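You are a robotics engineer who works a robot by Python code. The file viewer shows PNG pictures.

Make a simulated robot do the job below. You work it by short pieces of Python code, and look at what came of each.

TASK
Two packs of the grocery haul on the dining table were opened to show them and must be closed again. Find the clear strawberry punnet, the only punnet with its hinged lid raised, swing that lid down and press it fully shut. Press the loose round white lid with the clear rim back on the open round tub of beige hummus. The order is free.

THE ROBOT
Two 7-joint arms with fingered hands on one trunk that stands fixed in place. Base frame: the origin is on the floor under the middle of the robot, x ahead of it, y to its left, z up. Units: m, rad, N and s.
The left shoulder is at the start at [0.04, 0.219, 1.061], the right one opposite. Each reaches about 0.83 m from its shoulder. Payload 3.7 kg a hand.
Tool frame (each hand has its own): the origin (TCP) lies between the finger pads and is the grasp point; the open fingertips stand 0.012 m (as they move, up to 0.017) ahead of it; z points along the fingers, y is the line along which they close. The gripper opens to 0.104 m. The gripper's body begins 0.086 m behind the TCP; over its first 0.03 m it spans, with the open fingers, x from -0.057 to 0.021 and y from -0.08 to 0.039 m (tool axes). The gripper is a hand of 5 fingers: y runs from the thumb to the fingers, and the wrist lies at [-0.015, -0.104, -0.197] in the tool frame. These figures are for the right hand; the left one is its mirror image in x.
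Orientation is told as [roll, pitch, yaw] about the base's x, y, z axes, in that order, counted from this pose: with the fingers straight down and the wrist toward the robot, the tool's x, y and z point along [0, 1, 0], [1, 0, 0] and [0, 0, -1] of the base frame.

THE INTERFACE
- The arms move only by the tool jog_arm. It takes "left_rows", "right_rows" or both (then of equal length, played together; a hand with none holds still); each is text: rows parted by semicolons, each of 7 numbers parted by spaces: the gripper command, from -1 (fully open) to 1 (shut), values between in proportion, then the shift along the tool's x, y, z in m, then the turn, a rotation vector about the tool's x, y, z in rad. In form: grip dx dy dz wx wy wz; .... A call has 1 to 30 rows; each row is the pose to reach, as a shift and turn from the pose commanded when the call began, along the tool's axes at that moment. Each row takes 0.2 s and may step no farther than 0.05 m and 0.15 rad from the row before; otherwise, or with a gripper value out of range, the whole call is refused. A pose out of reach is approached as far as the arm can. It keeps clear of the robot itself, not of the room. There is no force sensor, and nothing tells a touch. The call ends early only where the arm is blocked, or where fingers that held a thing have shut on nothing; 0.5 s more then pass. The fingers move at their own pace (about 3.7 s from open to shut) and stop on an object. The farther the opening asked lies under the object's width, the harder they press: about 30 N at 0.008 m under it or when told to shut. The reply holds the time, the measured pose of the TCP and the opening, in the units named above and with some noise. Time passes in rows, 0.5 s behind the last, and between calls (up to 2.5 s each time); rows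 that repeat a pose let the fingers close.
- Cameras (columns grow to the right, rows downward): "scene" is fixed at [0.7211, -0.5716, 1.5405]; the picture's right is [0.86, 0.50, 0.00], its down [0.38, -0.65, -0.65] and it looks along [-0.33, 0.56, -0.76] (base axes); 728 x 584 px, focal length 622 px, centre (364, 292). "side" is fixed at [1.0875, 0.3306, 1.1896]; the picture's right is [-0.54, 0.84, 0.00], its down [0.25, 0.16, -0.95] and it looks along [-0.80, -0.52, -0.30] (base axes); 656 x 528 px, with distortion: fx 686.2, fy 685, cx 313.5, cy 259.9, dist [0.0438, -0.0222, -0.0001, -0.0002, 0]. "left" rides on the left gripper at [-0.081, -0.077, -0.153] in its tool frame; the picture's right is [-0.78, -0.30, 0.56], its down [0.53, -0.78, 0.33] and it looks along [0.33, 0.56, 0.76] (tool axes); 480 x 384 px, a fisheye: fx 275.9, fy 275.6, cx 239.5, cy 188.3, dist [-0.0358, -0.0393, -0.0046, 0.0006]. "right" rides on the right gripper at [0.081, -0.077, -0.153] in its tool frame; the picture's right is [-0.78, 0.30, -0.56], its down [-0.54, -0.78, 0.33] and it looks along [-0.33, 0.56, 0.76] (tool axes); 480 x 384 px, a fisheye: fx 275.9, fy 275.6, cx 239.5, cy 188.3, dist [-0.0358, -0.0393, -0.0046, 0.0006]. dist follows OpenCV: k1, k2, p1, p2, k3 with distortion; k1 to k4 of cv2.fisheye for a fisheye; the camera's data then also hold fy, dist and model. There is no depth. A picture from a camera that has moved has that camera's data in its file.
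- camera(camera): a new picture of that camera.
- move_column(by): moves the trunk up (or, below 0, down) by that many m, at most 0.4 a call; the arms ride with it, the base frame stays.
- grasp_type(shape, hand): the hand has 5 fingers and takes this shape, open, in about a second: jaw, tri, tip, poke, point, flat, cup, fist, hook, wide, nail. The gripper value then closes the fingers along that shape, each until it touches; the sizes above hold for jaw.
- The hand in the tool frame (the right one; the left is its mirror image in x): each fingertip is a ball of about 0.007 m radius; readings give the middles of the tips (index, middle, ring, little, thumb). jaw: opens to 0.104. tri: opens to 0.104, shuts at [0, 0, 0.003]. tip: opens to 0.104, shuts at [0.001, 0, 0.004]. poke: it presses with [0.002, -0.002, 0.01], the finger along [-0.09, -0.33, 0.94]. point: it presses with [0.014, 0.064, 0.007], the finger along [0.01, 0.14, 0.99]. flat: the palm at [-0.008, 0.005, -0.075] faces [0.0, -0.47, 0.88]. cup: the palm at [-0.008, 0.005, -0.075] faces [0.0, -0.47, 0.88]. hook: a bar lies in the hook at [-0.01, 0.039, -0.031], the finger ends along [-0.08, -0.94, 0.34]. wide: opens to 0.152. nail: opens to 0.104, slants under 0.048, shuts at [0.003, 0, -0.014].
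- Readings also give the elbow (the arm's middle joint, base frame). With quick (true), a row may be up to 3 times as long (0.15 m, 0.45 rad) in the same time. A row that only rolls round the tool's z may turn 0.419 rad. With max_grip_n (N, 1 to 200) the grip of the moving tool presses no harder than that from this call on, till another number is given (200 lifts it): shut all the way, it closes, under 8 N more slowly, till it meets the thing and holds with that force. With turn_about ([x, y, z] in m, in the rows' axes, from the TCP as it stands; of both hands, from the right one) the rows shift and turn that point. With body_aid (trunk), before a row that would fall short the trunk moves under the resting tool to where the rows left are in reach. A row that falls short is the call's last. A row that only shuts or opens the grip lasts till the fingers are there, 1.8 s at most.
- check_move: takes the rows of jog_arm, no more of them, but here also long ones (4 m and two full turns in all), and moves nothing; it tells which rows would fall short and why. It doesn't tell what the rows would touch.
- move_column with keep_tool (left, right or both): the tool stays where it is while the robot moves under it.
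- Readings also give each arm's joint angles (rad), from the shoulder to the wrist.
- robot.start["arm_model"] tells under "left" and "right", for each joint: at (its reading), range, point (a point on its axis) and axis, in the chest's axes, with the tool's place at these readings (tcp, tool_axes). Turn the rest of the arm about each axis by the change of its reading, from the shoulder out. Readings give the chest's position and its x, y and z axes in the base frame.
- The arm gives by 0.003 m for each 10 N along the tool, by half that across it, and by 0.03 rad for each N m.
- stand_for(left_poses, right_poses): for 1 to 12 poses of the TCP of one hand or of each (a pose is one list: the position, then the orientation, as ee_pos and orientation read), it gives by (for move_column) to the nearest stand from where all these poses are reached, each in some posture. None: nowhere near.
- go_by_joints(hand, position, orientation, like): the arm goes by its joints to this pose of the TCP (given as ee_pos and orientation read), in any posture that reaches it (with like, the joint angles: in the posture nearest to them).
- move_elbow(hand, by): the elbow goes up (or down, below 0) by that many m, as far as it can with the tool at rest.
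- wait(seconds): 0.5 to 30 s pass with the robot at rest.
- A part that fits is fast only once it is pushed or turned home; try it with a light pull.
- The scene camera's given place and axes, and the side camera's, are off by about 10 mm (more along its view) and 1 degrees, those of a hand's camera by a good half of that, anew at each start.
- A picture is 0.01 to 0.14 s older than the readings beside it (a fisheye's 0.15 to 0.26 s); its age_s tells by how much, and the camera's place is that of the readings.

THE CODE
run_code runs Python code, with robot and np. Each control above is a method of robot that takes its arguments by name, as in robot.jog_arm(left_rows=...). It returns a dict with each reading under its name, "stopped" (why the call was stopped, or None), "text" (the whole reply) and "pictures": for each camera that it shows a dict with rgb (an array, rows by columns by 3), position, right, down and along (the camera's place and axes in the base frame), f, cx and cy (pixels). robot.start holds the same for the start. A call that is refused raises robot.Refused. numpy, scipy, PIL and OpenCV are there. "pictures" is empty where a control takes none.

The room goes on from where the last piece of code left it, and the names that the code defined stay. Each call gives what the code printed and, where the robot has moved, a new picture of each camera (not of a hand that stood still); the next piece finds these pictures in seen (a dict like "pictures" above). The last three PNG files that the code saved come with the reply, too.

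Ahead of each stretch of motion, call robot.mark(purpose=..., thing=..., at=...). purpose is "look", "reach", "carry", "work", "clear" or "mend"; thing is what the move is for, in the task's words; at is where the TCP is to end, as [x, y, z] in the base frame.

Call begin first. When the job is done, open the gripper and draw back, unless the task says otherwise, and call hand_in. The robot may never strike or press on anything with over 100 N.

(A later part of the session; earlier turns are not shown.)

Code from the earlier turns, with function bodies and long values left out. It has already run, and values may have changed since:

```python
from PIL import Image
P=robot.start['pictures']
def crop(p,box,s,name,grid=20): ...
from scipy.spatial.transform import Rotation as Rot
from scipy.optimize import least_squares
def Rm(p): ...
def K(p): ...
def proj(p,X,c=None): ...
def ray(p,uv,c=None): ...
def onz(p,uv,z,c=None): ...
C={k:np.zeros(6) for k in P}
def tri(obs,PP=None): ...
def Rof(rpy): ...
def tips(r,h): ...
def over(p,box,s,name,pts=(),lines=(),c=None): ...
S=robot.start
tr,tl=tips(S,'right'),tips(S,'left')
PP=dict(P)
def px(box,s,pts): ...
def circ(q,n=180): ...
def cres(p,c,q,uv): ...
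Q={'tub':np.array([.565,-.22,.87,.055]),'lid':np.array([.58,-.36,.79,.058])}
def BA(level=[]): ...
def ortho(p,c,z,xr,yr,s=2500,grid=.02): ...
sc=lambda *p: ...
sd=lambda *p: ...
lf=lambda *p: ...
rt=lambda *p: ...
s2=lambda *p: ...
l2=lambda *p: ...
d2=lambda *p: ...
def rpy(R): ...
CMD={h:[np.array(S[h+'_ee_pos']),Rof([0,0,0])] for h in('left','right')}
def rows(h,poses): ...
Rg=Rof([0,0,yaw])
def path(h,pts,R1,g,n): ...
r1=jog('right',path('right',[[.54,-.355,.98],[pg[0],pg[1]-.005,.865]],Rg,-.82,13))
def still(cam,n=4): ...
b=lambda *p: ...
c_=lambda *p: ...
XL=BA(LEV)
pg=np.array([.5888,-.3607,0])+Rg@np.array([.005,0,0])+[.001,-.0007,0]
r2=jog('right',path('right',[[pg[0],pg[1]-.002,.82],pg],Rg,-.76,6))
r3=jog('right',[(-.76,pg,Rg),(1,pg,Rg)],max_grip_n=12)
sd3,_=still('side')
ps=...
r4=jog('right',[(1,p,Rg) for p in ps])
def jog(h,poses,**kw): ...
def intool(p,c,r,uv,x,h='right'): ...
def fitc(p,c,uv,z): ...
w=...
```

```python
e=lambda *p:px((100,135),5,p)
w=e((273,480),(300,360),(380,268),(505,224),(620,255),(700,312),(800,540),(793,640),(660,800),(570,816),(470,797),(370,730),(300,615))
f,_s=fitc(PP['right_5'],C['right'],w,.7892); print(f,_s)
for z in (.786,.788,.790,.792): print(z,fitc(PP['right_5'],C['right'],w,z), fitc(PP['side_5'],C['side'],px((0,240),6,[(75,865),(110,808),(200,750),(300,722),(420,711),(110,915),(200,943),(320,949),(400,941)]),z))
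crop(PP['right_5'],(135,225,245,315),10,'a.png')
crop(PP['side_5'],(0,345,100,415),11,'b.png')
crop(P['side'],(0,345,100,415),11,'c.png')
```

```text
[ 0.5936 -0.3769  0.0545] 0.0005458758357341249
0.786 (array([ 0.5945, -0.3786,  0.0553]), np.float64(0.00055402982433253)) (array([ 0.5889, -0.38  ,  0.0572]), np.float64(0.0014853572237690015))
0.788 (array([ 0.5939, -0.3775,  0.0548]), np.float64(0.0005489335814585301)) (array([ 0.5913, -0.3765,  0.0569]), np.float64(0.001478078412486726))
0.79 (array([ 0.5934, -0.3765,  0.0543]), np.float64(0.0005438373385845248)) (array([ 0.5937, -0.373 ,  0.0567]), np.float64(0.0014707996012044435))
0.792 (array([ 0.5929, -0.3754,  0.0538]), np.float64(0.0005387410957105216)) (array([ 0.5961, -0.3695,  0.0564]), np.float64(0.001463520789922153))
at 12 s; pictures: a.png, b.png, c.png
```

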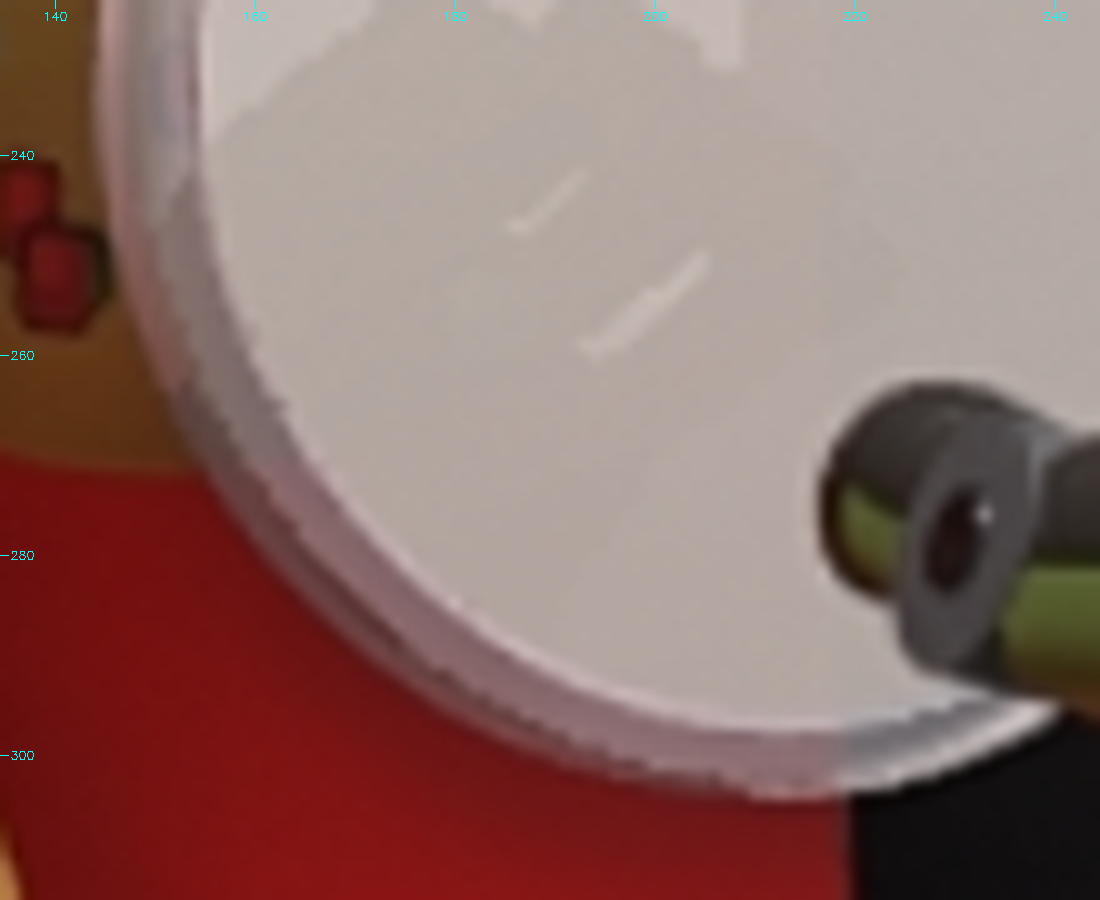

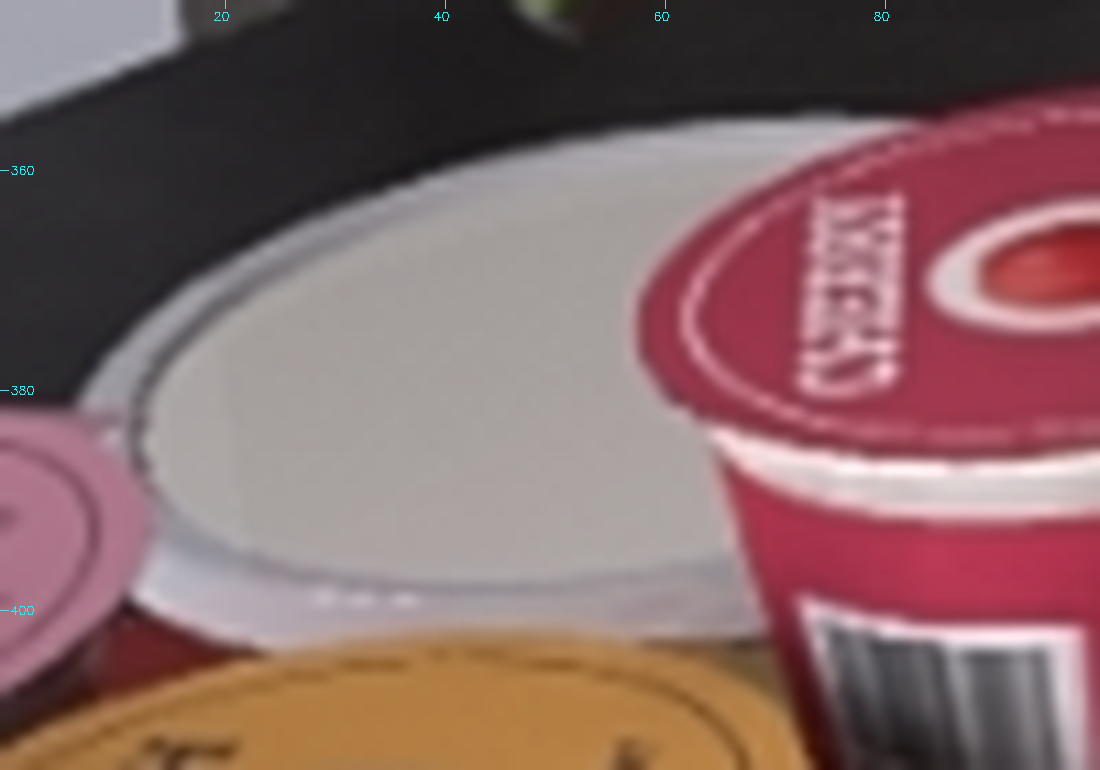

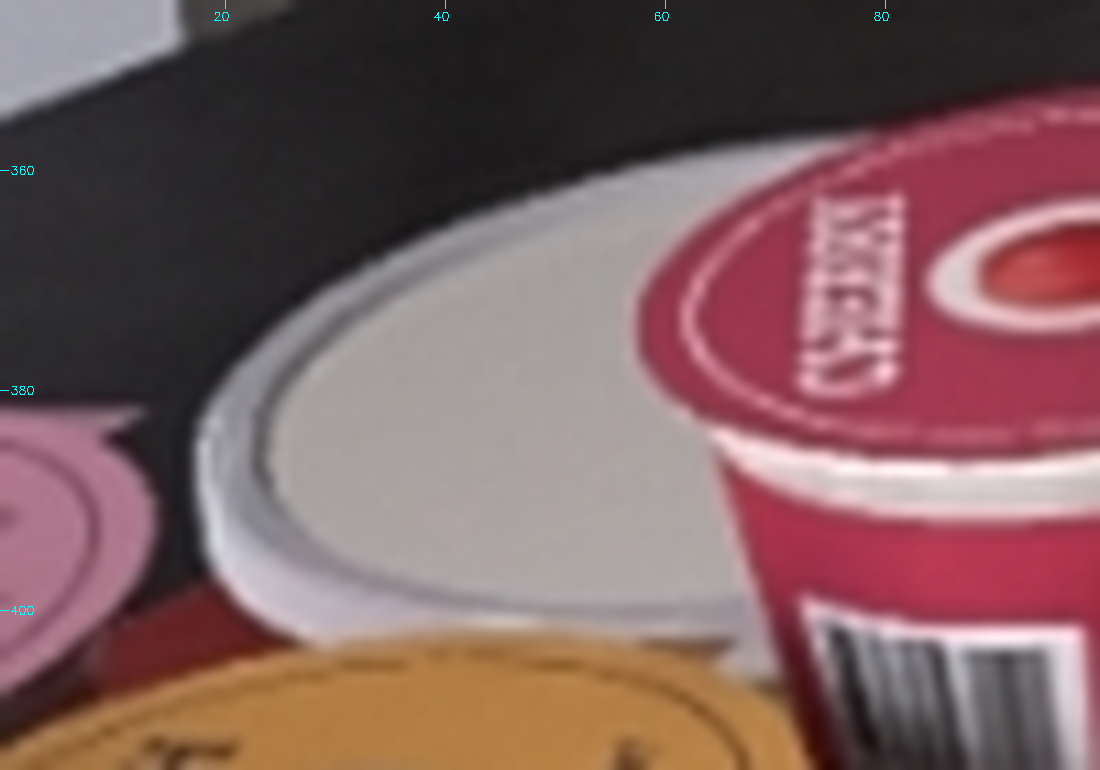

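```python
def ball(p,c,X,r):
    t=ray(p,[(0,0)],c)[0]; d=(X-t)/np.linalg.norm(X-t); a=np.cross(d,[0,.3,1]); a/=np.linalg.norm(a); b=np.cross(d,a)
    u=np.linspace(0,2*np.pi,40)[:,None]; return X+r*(np.cos(u)*a+np.sin(u)*b)
def balls(p,c,T,idx=(0,1,2,4)): return [ball(p,c,T[i],.008 if i==4 else .007) for i in idx]
def gam(p,g=.55):
    q=dict(p); q['rgb']=(255*(p['rgb']/255.)**g).astype(np.uint8); return q
T5=np.array([[0.6,-0.372,0.839],[0.594,-0.388,0.839],[0.591,-0.404,0.843],[0.591,-0.42,0.855],[0.558,-0.361,0.84]])
def patch(p,c,T,i,h=20,s=9,extra=[],idx=(0,1,2,4)):
    u=proj(p,T[i],c)[0].round().astype(int); u[0]=max(u[0],h)
    return over(gam(p),(u[0]-h,u[1]-h,u[0]+h,u[1]+h),s,'/tmp/t.png',lines=balls(p,c,T,idx)+extra,c=c)
cs=C['side']; cr=C['right']
A=[patch(P['side'],cs,tr,0),patch(P['side'],cs,tr,4),patch(P['side'],cs,tl,0),patch(P['side'],cs,tl,2)]
B=[patch(PP['side_5'],cs,T5,0),patch(PP['side_5'],cs,T5,4),patch(sd3,cs,tips(r3,'right'),0,idx=(0,)),patch(sd3,cs,tips(r3,'right'),0,idx=())]
Image.fromarray(np.vstack([np.hstack(A),np.hstack(B)])).save('a.png')
A=[patch(PP['right_5'],cr,T5,0),patch(PP['right_5'],cr,T5,4),patch(P['right'],cr,tr,0),patch(P['right'],cr,tr,4)]
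B=[patch(PP['right_3'],cr,tips(r3,'right'),0),patch(PP['right_3'],cr,tips(r3,'right'),4),patch(PP['right_3'],cr,tips(r3,'right'),1,idx=()),patch(PP['right_3'],cr,tips(r3,'right'),4,idx=())]
Image.fromarray(np.vstack([np.hstack(A),np.hstack(B)])).save('b.png')
```

```text
at 12 s; pictures: a.png, t.png, b.png
```

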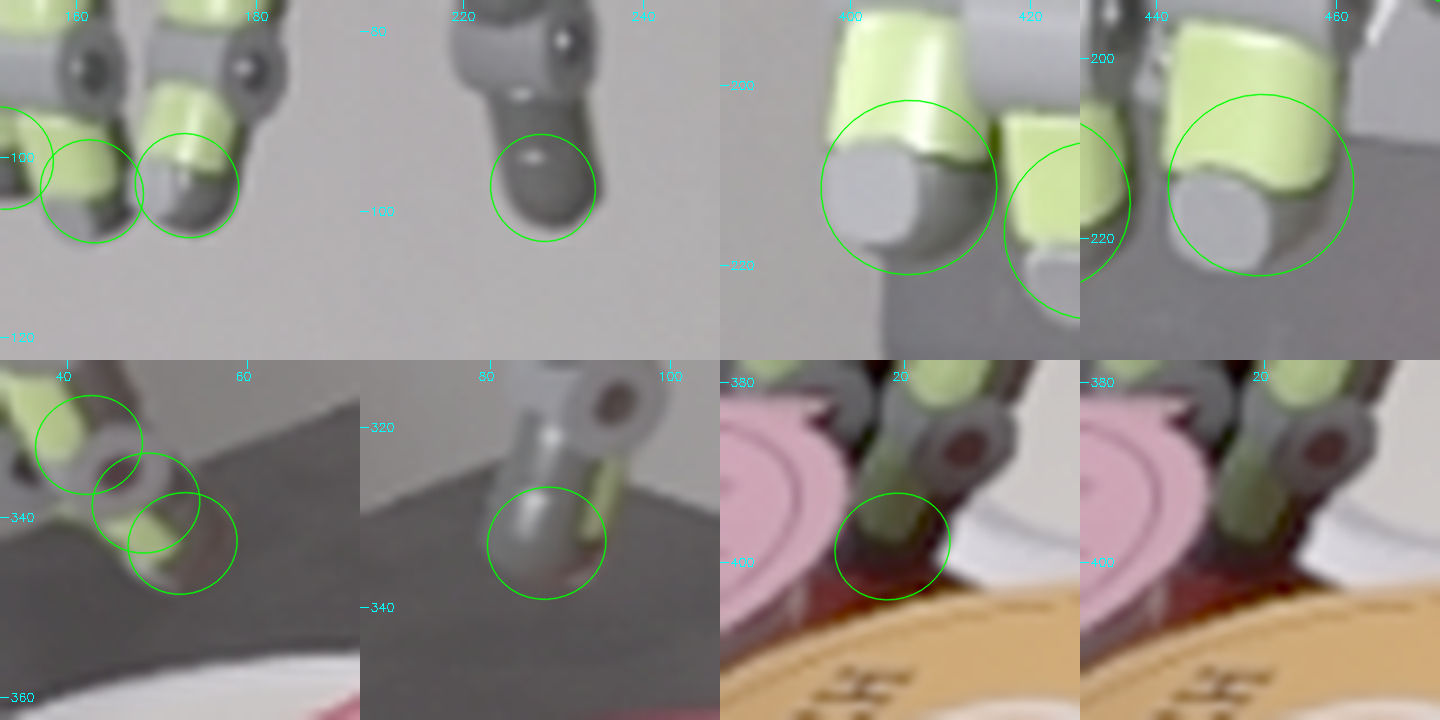

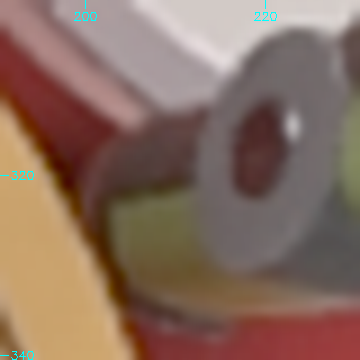

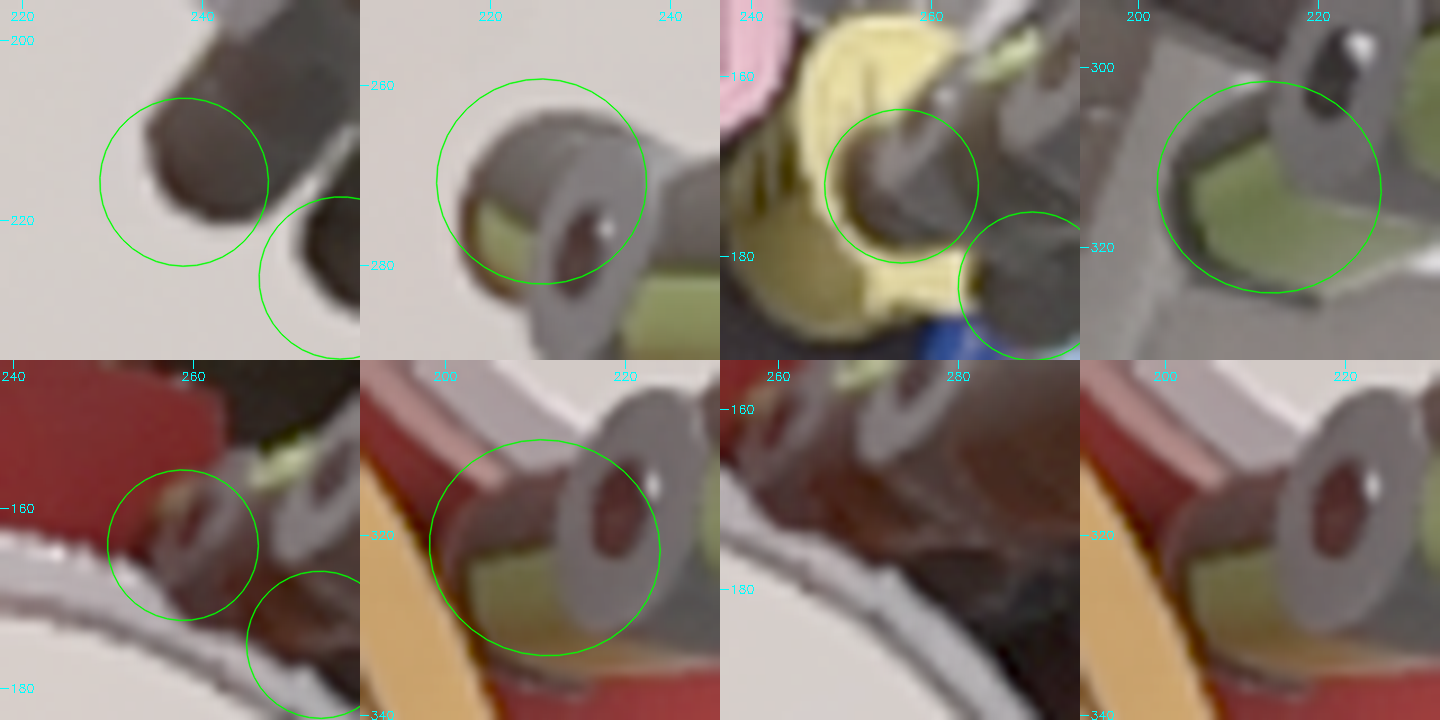

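```python
psi=np.radians(24)
# tilt in tool axes: thumb (-y) lower, ring (-x) lower
Rg2=Rof([0,0,psi])@Rot.from_rotvec([-np.radians(2.5),np.radians(1.5),0]).as_matrix()
print(Rg2@[0,-.068,0],Rg2@[-.028,0,0])
lc=np.array([.5933,-.3765,0])
pg2=lc+Rof([0,0,psi])@np.array([.006,-.001,0])+[.001,-.0007,0]; pg2[2]=.783
print(pg2,rpy(Rg2))
tub=Q['tub'][:3]
pt=tub+Rof([0,0,psi])@np.array([.006,-.001,0])
print(robot.check_move(right_rows=rows('right',[(-.72,pg2+[0,0,.05],Rg2),(-.72,pg2,Rg2),(-.72,pg2+[0,0,.12],Rg2),(-.72,pt+[0,0,.02],Rg2),(-.72,pt-[0,0,.02],Rg2)]))['text'])
```

```text
[-0.0621 -0.0276 -0.003 ] [ 0.0114 -0.0256 -0.0007]
[ 0.5909 -0.3721  0.783 ] [ 0.0262 -0.0436  0.4183]
every row is in reach
right fingertips at the last pose, as now bent (base frame): [[0.558, -0.202, 0.857], [0.566, -0.217, 0.856], [0.574, -0.231, 0.86], [0.586, -0.244, 0.872], [0.542, -0.216, 0.857]]
at 13 s; pictures: scene, right, side
```

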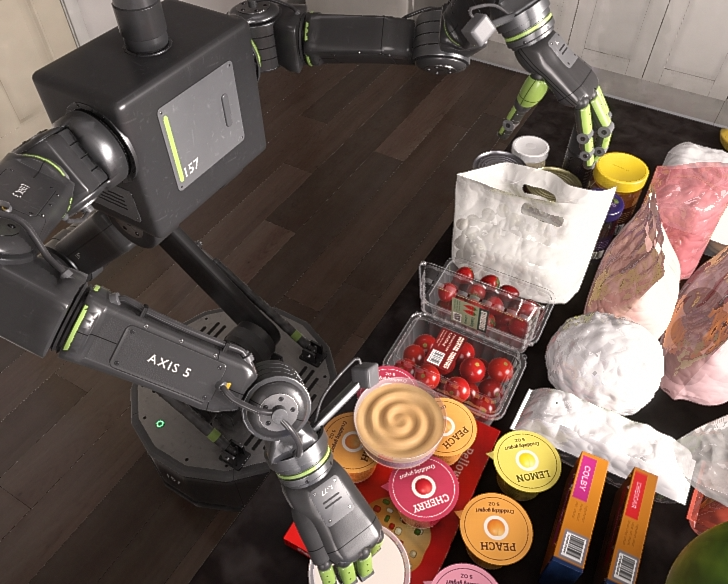

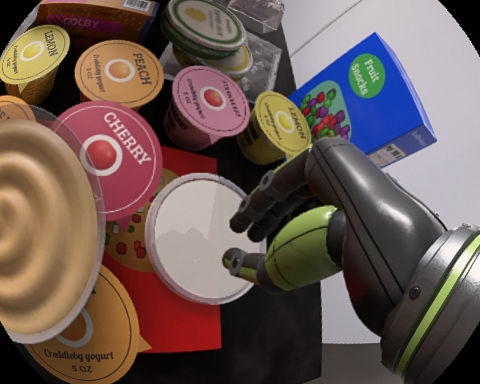

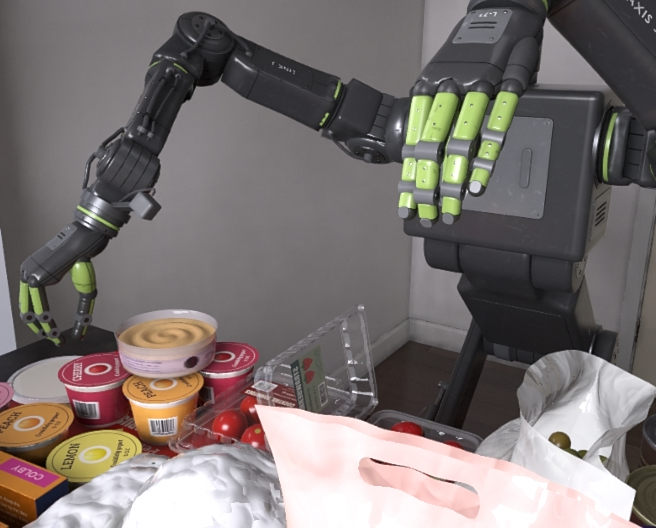

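```python
robot.mark(purpose='mend',thing='loose round white lid with the clear rim',at=pg2.tolist())
r6=jog('right',path('right',[pg2+[-.002,-.001,.05]],Rg2,-.72,20))
PP['right_6'],_=still('right')
over(PP['right_6'],(100,60,380,384),3,'a.png',pts=[np.array(list(XL.values())),tips(r6,'right')],lines=[circ([.5936,-.3769,.7892,.0545])],c=C['right']);
```

```text
stopped: None
t: 17.1
right_ee_pos: [0.5892, -0.3733, 0.8323]
right_orientation: [0.031, -0.04, 0.417]
right_gripper_width: 0.1313
right_shape: wide
right_fingertips: [[0.006, 0.0726, -0.0055], [-0.0106, 0.0733, -0.0049], [-0.0281, 0.0725, -0.0075], [-0.0418, 0.0649, -0.0255], [0.0002, -0.0732, -0.0062]]
right_joint angles: [-1.138, 2.173, 0.744, 1.34, 2.248, -0.543, -0.424]
right_elbow: [0.2204, -0.4749, 1.1273]
right joints allow a turn about the tool's z of: [0.349, -0.349]
cmd [ 0.5889 -0.3731  0.833 ] [ 0.0262 -0.0436  0.4183]
[[ 0.653  -0.3387  0.8409]
 [ 0.6604 -0.3535  0.8398]
 [ 0.6667 -0.37    0.8418]
 [ 0.6648 -0.3863  0.8591]
 [ 0.5221 -0.403   0.8356]]
at 17 s; pictures: scene, right, side, a.png
```

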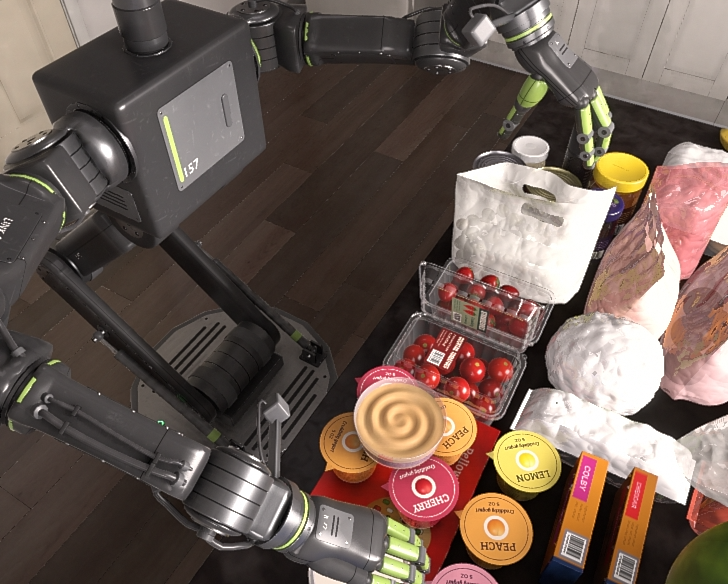

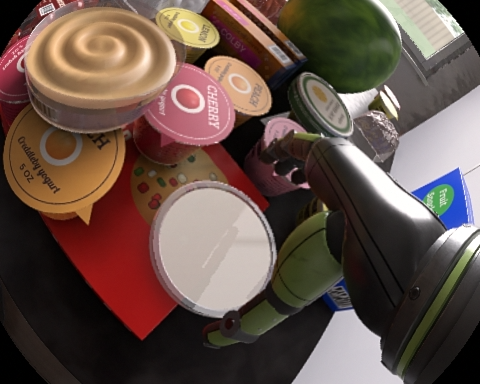

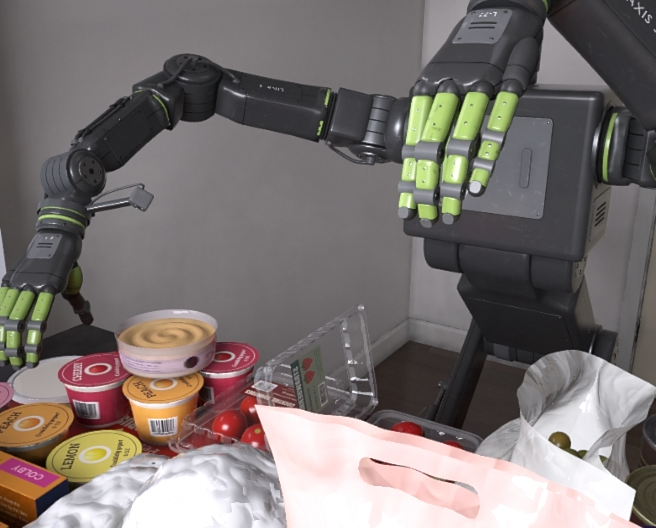

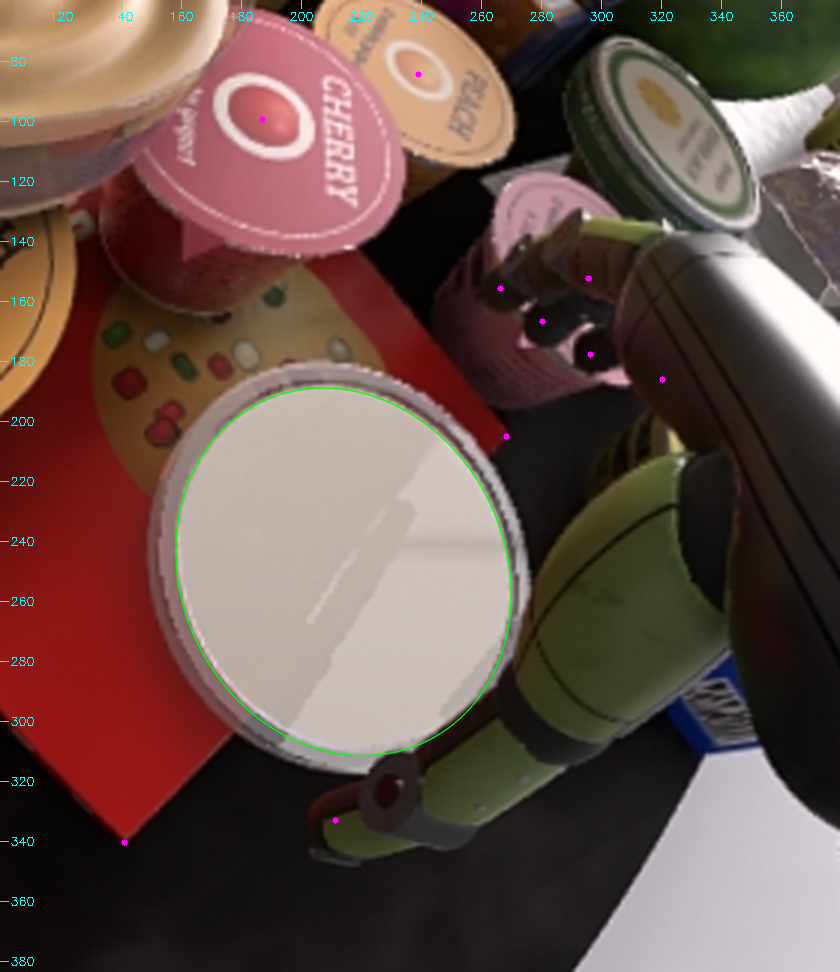

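```python
pg2=np.array([.5895,-.3725,.7838])
robot.mark(purpose='mend',thing='loose round white lid with the clear rim',at=pg2.tolist())
ps=[pg2+d for d in np.array([[-.003,-.001,.040],[-.004,-.001,.026],[-.002,0,.013],[0,0,.004],[0,0,0]])]
r7=jog('right',[(-.72,p,Rg2) for p in ps]+[(-.72,pg2,Rg2),(1,pg2,Rg2)],max_grip_n=5)
PP['right_7'],_=still('right'); PP['side_7'],_=still('side')
over(gam(PP['right_7'],.7),(120,100,380,384),4,'a.png',pts=[tips(r7,'right')],lines=[circ([.5936,-.3769,.7892,.0545])],c=C['right']);
over(gam(PP['side_7'],.7),(0,310,140,430),7,'b.png',pts=[tips(r7,'right')],c=C['side']);
```

```text
stopped: None
t: 20.2
right_ee_pos: [0.589, -0.3735, 0.7857]
right_orientation: [0.023, -0.054, 0.415]
right_gripper_width: 0.1175
right_shape: wide
right_fingertips: [[0.0062, 0.0642, -0.0013], [-0.0109, 0.0661, 0.0007], [-0.0277, 0.0617, -0.0018], [-0.0426, 0.0577, -0.019], [0.0008, -0.0661, -0.0033]]
right_joint angles: [-1.152, 2.279, 0.508, 1.312, 2.702, -0.358, -0.771]
right_elbow: [0.2428, -0.4556, 1.1339]
right joints allow a turn about the tool's z of: [0.349, 0.0]
cmd [ 0.5895 -0.3725  0.7838] [ 0.0262 -0.0436  0.4183]
[[ 0.6451 -0.342   0.7906]
 [ 0.6538 -0.3568  0.7883]
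 [ 0.6565 -0.3741  0.7902]
 [ 0.6582 -0.39    0.8068]
 [ 0.5281 -0.3995  0.7854]]
at 20 s; pictures: scene, right, side, a.png, b.png
```

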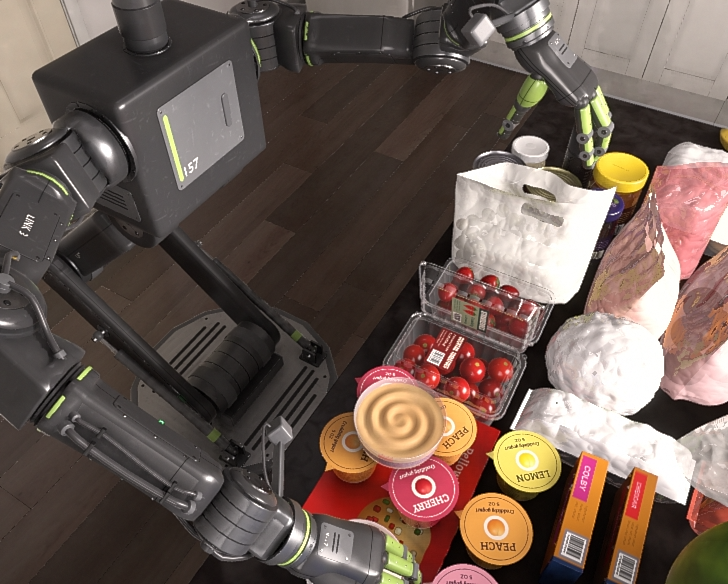

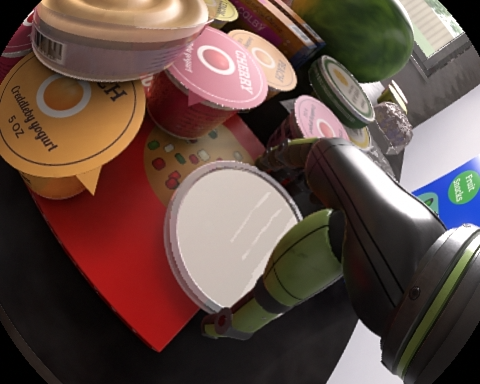

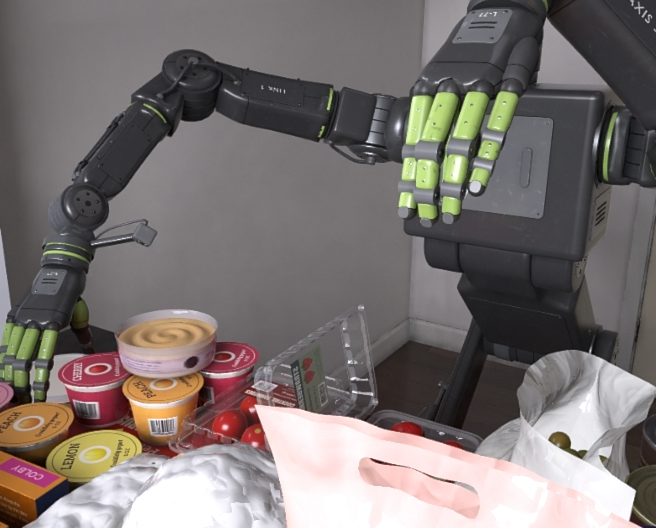

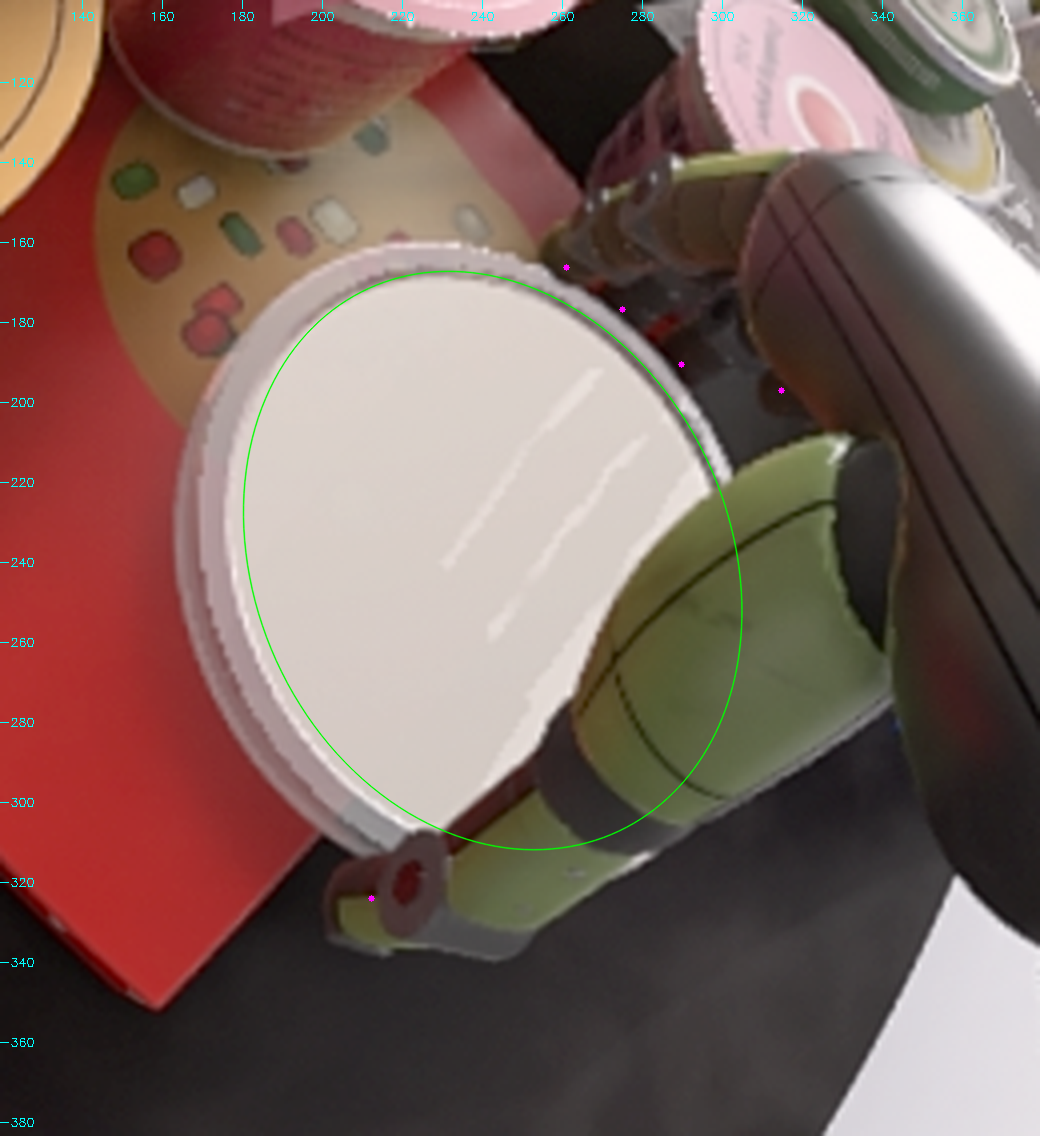

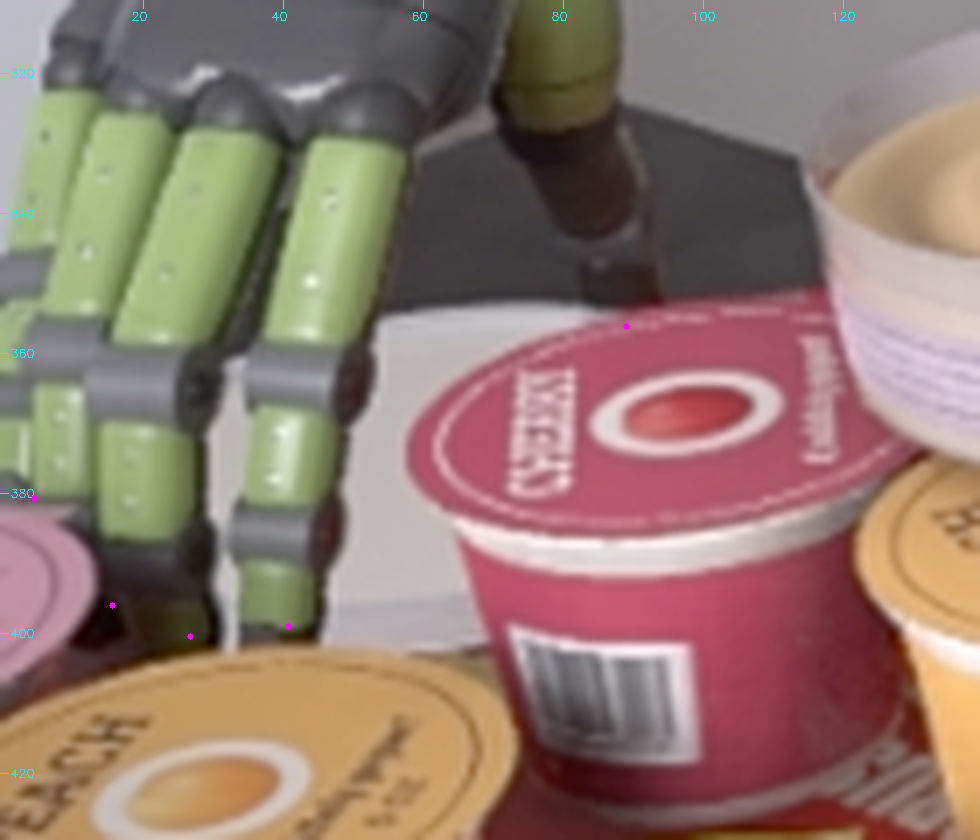

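```python
robot.mark(purpose='carry',thing='loose round white lid with the clear rim',at=[.556,-.213,.878])
r8=jog('right',[(1,pg2+[0,0,d],Rg2) for d in (.004,.010,.017)])
PP['right_8'],_=still('right'); PP['side_8'],_=still('side')
over(gam(PP['right_8'],.7),(120,100,380,384),4,'a.png',pts=[tips(r8,'right')],c=C['right']);
over(gam(PP['side_8'],.7),(0,310,140,430),7,'b.png',pts=[tips(r8,'right')],c=C['side']);
```

```text
stopped: None
t: 21.2
right_ee_pos: [0.5896, -0.3725, 0.7997]
right_orientation: [0.026, -0.042, 0.415]
right_gripper_width: 0.1172
right_shape: wide
right_fingertips: [[0.0062, 0.0642, -0.0013], [-0.0112, 0.0647, 0.002], [-0.027, 0.0611, -0.0008], [-0.0433, 0.0557, -0.0185], [0.0002, -0.0682, -0.0023]]
right_joint angles: [-1.122, 2.265, 0.534, 1.319, 2.585, -0.403, -0.665]
right_elbow: [0.2387, -0.4567, 1.1386]
right joints allow a turn about the tool's z of: [0.349, -0.175]
cmd [ 0.5895 -0.3725  0.8008] [ 0.0262 -0.0436  0.4183]
[[ 0.6458 -0.341   0.8039]
 [ 0.6533 -0.3566  0.8001]
 [ 0.6564 -0.3726  0.8024]
 [ 0.6575 -0.3904  0.8194]
 [ 0.5271 -0.3999  0.7991]]
at 21 s; pictures: scene, right, side, a.png, b.png
```

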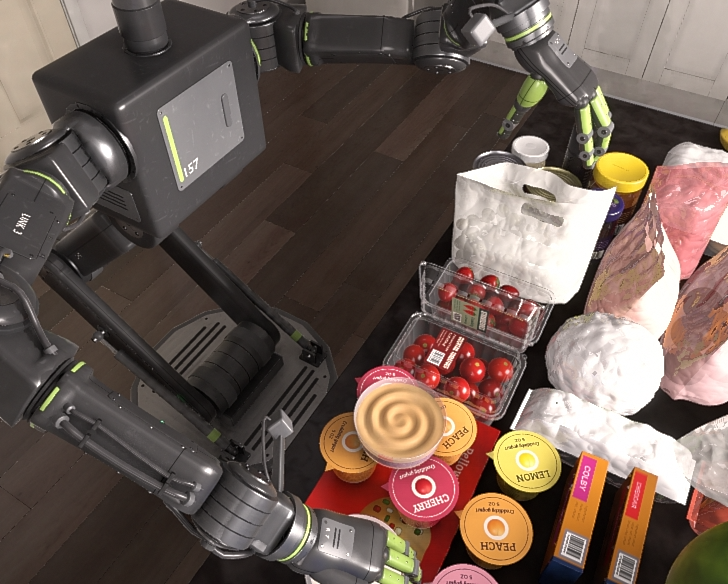

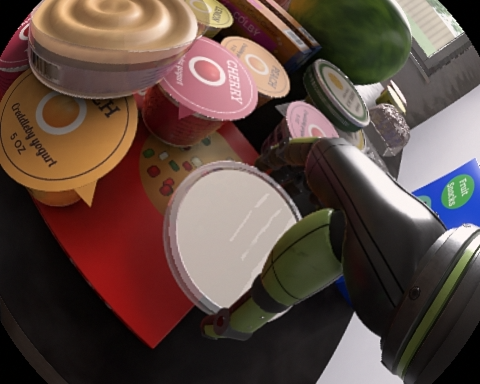

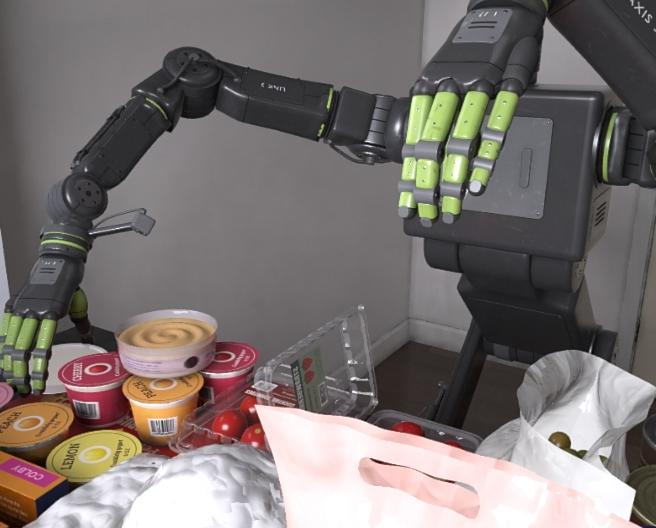

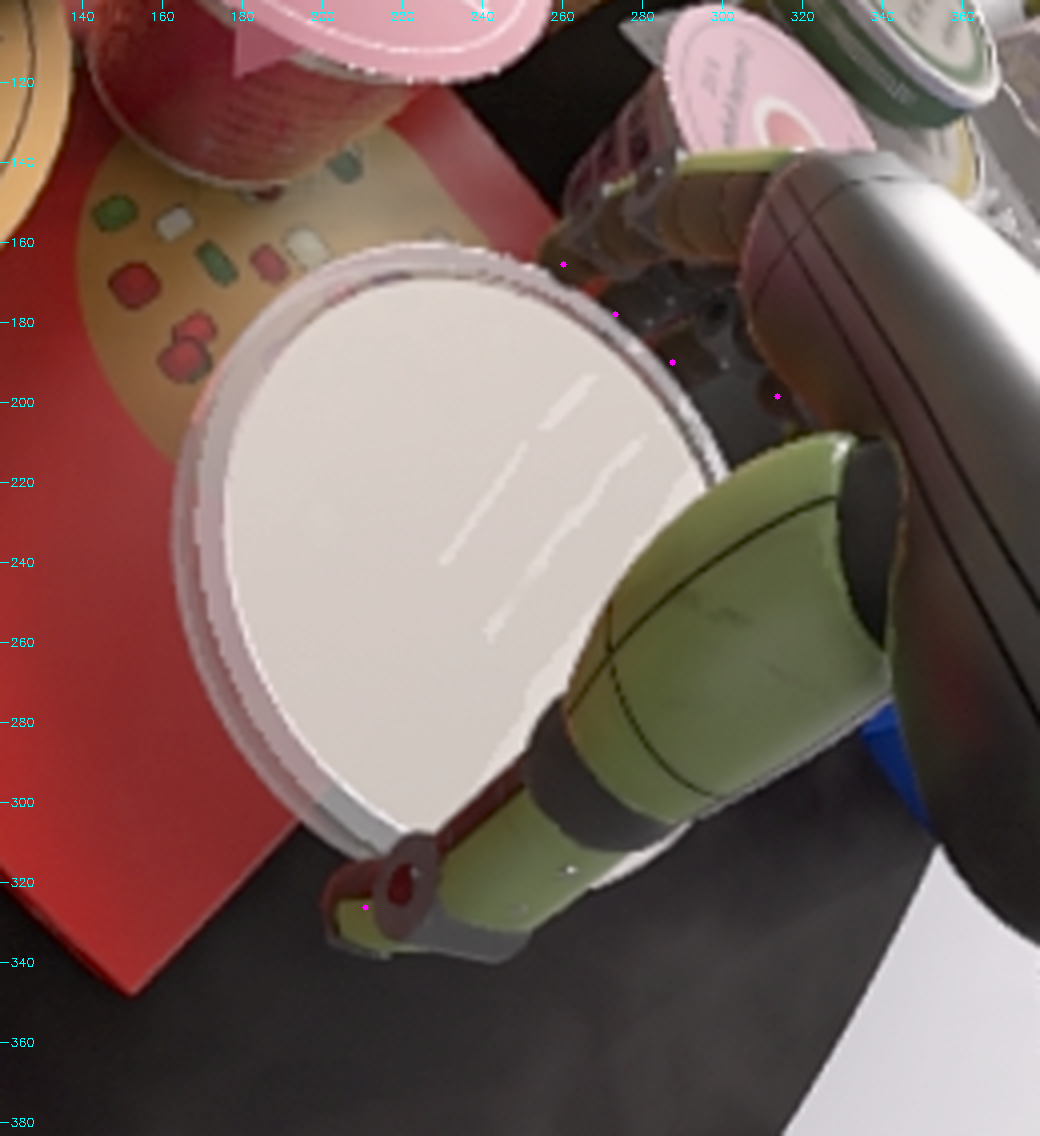

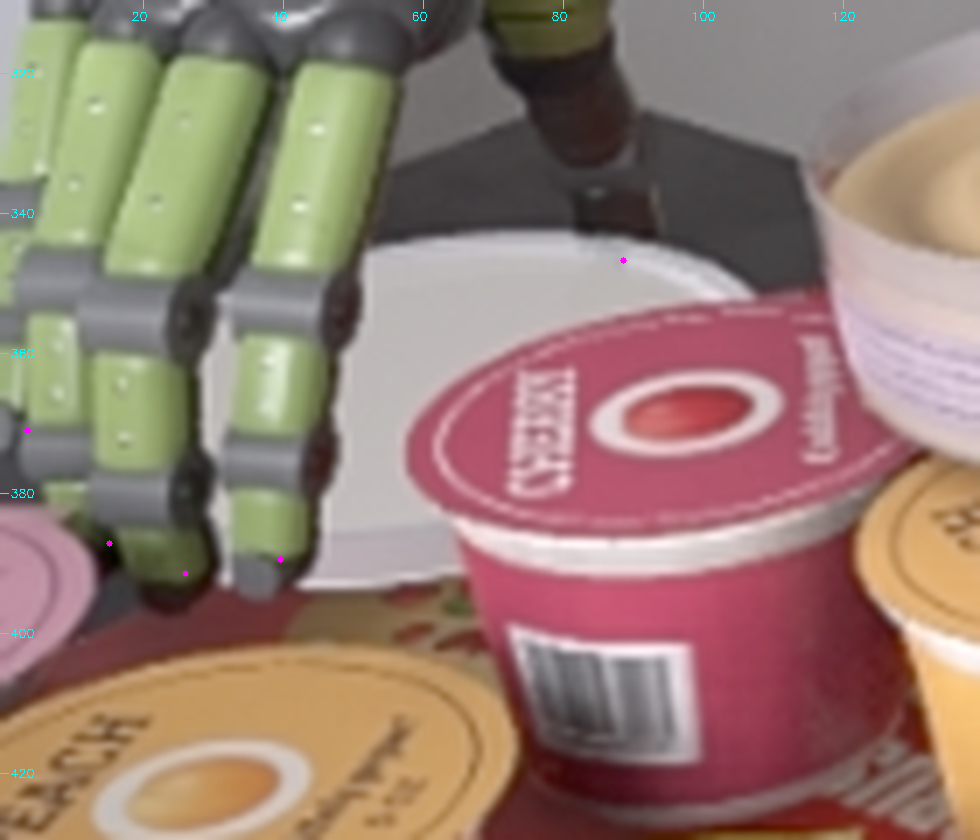

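```python
from scipy.ndimage import map_coordinates, gaussian_filter1d
def circ3(q,r,dz=0,t=None):
    t=np.linspace(0,2*np.pi,181) if t is None else t
    R=Rot.from_rotvec([q[3],q[4],0]).as_matrix()
    return q[:3]+np.c_[r*np.cos(t),r*np.sin(t),np.full(len(t),dz)]@R.T
def dist3(p,c,q,r,uv,dz=0):
    U=proj(p,circ3(q,r,dz,np.linspace(0,2*np.pi,721)),c); i=np.argmin(np.linalg.norm(U[None,:-1]-uv[:,None],axis=2),1)
    T=U[i+1]-U[i]; T/=np.linalg.norm(T,axis=1)[:,None]; e=uv-U[i]; return e[:,0]*T[:,1]-e[:,1]*T[:,0]
def edges(p,c,q,r,ts,dz=0,w=3,sign=-1,thr=6):
    U=proj(p,circ3(q,r,dz,ts),c); T=proj(p,circ3(q,r,dz,ts+1e-3),c)-U; N=np.c_[T[:,1],-T[:,0]]; N/=np.linalg.norm(N,axis=1)[:,None]
    N*=np.sign(((U-proj(p,q[:3]+[0,0,dz],c))*N).sum(1))[:,None]
    g=p['rgb'].astype(float).mean(2); s=np.arange(-w,w+.01,.1); out=[]
    for u,n in zip(U,N):
        X=u+s[:,None]*n; v=map_coordinates(g,[X[:,1],X[:,0]],order=1,mode='nearest'); d=gaussian_filter1d(v,5,order=1,mode='nearest')*10
        d=abs(d) if sign==0 else d*sign; i=d.argmax()
        if d[i]>thr and 2<i<len(s)-3: out.append(X[i])
    return np.array(out)
PP['right_9'],_=still('right')
ts=np.radians(np.arange(-10,186,4.))
for k,r_ in(('right_7',r7),('right_8',r8),('right_9',r8)):
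    q=np.array([.590,-.375,r_['right_ee_pos'][2]+.0035,0,0])
    for it in range(3):
        uv=edges(PP[k],cr,q,.0545,ts,w=3 if it==0 else 2)
        s=least_squares(lambda q:np.r_[dist3(PP[k],cr,q,.0545,uv)/.4,q[3:]/.03],q,loss='soft_l1',x_scale=.01); q=s.x
    Rr=Rof(r_['right_orientation'])
    print(k,len(uv),q,np.std(s.fun),'tool',Rr.T@(q[:3]-r_['right_ee_pos']),np.sqrt(np.diag(np.linalg.inv(s.jac.T@s.jac))))
for k in('right_5','right_6'):
    q0=np.array([.5936,-.3769,.7892,0,0])
    for it in range(3):
        uv=edges(PP[k],cr,q0,.0545,np.radians(np.arange(-20,150 if k=='right_5' else 200,4.)),w=2)
        s=least_squares(lambda q:np.r_[dist3(PP[k],cr,q,.0545,uv)/.4,q[3:]/.03],q0,loss='soft_l1',x_scale=.01); q0=s.x
    print(k,q0,np.std(s.fun))
ln=[circ3(q,.0545),circ3(q,.0612,.0005),circ3(q,.0612,-.008)]
over(PP['right_9'],(150,140,320,340),5,'a.png',lines=ln,c=cr);
over(gam(PP['side_8'],.7),(0,310,140,430),7,'b.png',lines=ln,c=cs);
```

```text
right_7 49 [ 0.5931 -0.3762  0.7856 -0.0111 -0.0294] 0.7491349777404213 tool [-0.0041  0.0026  0.0002] [0.0011 0.0001 0.0017 0.0075 0.013 ]
right_8 49 [ 0.5919 -0.3761  0.8008 -0.0106 -0.0086] 0.8049539997805987 tool [-0.0042  0.0007 -0.0012] [0.001  0.0001 0.0016 0.0073 0.0117]
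right_9 49 [ 0.592  -0.3761  0.8007 -0.0106 -0.0093] 0.7859820785885779 tool [-0.0042  0.0008 -0.0011] [0.001  0.0001 0.0016 0.0073 0.0117]
right_5 [ 0.5935 -0.3769  0.7893  0.0297 -0.0191] 0.41856571784761454
right_6 [ 0.5953 -0.3766  0.7876  0.0014 -0.0176] 0.5670513960352493
at 21 s; pictures: a.png, b.png
```

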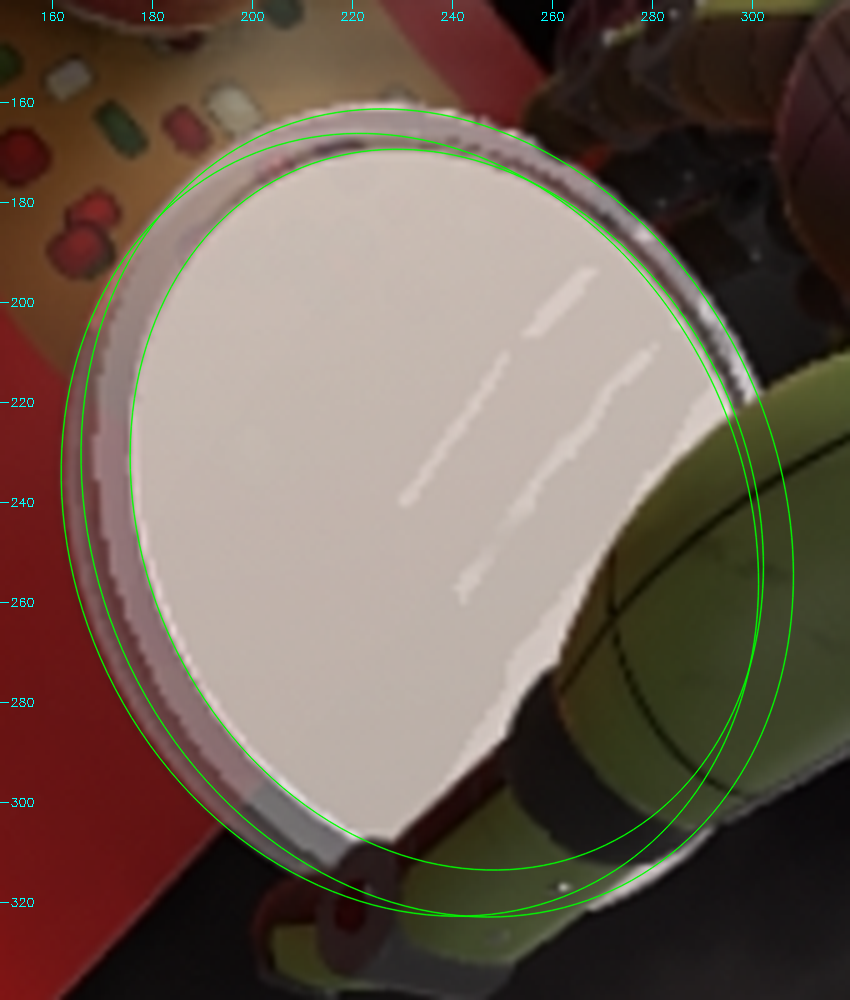

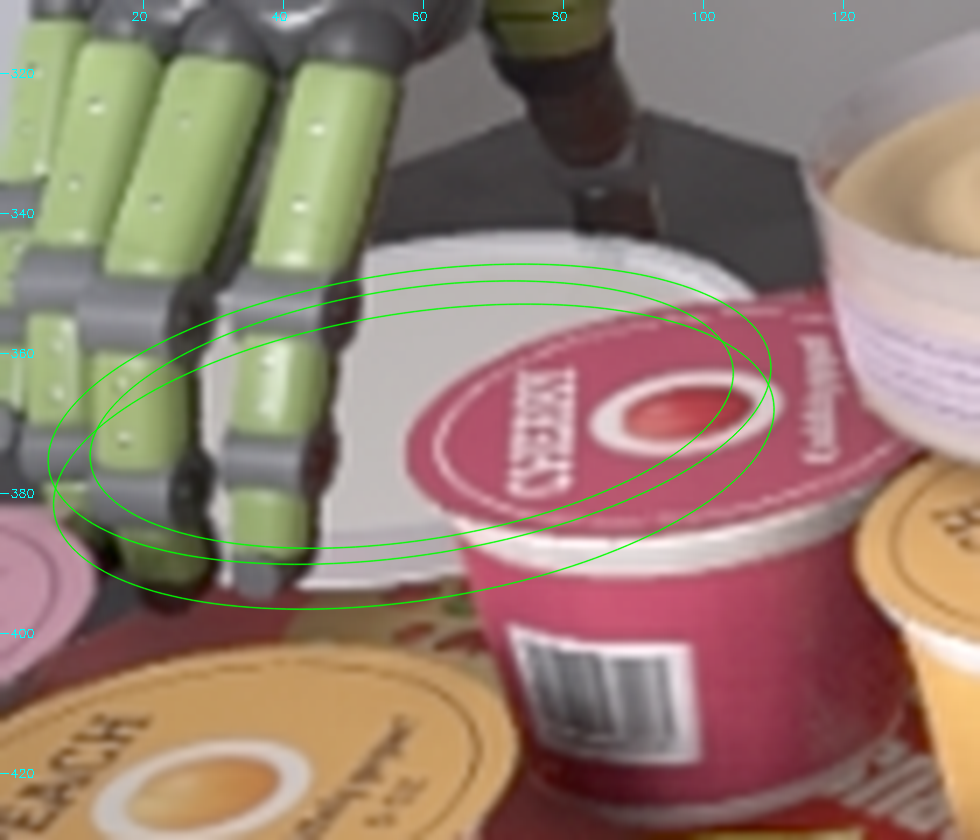

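```python
ph=np.array([.5575,-.2122,.900])
robot.mark(purpose='carry',thing='loose round white lid with the clear rim',at=[.5575,-.2122,.879])
W=[[.589,-.375,.815],[.588,-.378,.838],[.587,-.378,.865],[.585,-.371,.890],[.581,-.351,.906],[.575,-.318,.912],[.568,-.278,.912],[.562,-.242,.910],[.5585,-.220,.905],ph]
r9=jog('right',[(1,np.array(p),Rg2) for p in W])
for k in('right','side','scene'): PP[k+'_10'],_=still(k)
crop(PP['right_10'],(140,140,320,340),5,'a.png')
crop(PP['side_10'],(95,270,245,390),7,'b.png')
crop(PP['scene_10'],(335,350,465,480),7,'c.png')
```

```text
stopped: None
t: 23.7
right_ee_pos: [0.5557, -0.2117, 0.9004]
right_orientation: [0.026, -0.042, 0.415]
right_gripper_width: 0.1166
right_shape: wide
right_fingertips: [[0.0061, 0.0642, -0.0011], [-0.0108, 0.0642, 0.002], [-0.0279, 0.0604, 0.0], [-0.0433, 0.0557, -0.0185], [-0.0006, -0.068, -0.0028]]
right_joint angles: [-0.766, 2.508, 0.469, 1.742, 1.967, -0.347, 0.347]
right_elbow: [0.2362, -0.4005, 1.2337]
right joints allow a turn about the tool's z of: [0.0, -1.222]
cmd [ 0.5575 -0.2122  0.9   ] [ 0.0262 -0.0436  0.4183]
[[ 0.6119 -0.1803  0.9044]
 [ 0.6188 -0.1956  0.9008]
 [ 0.6222 -0.2129  0.9022]
 [ 0.6236 -0.2296  0.9201]
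 [ 0.4937 -0.2398  0.9003]]
at 24 s; pictures: scene, right, side, a.png, b.png, c.png
```

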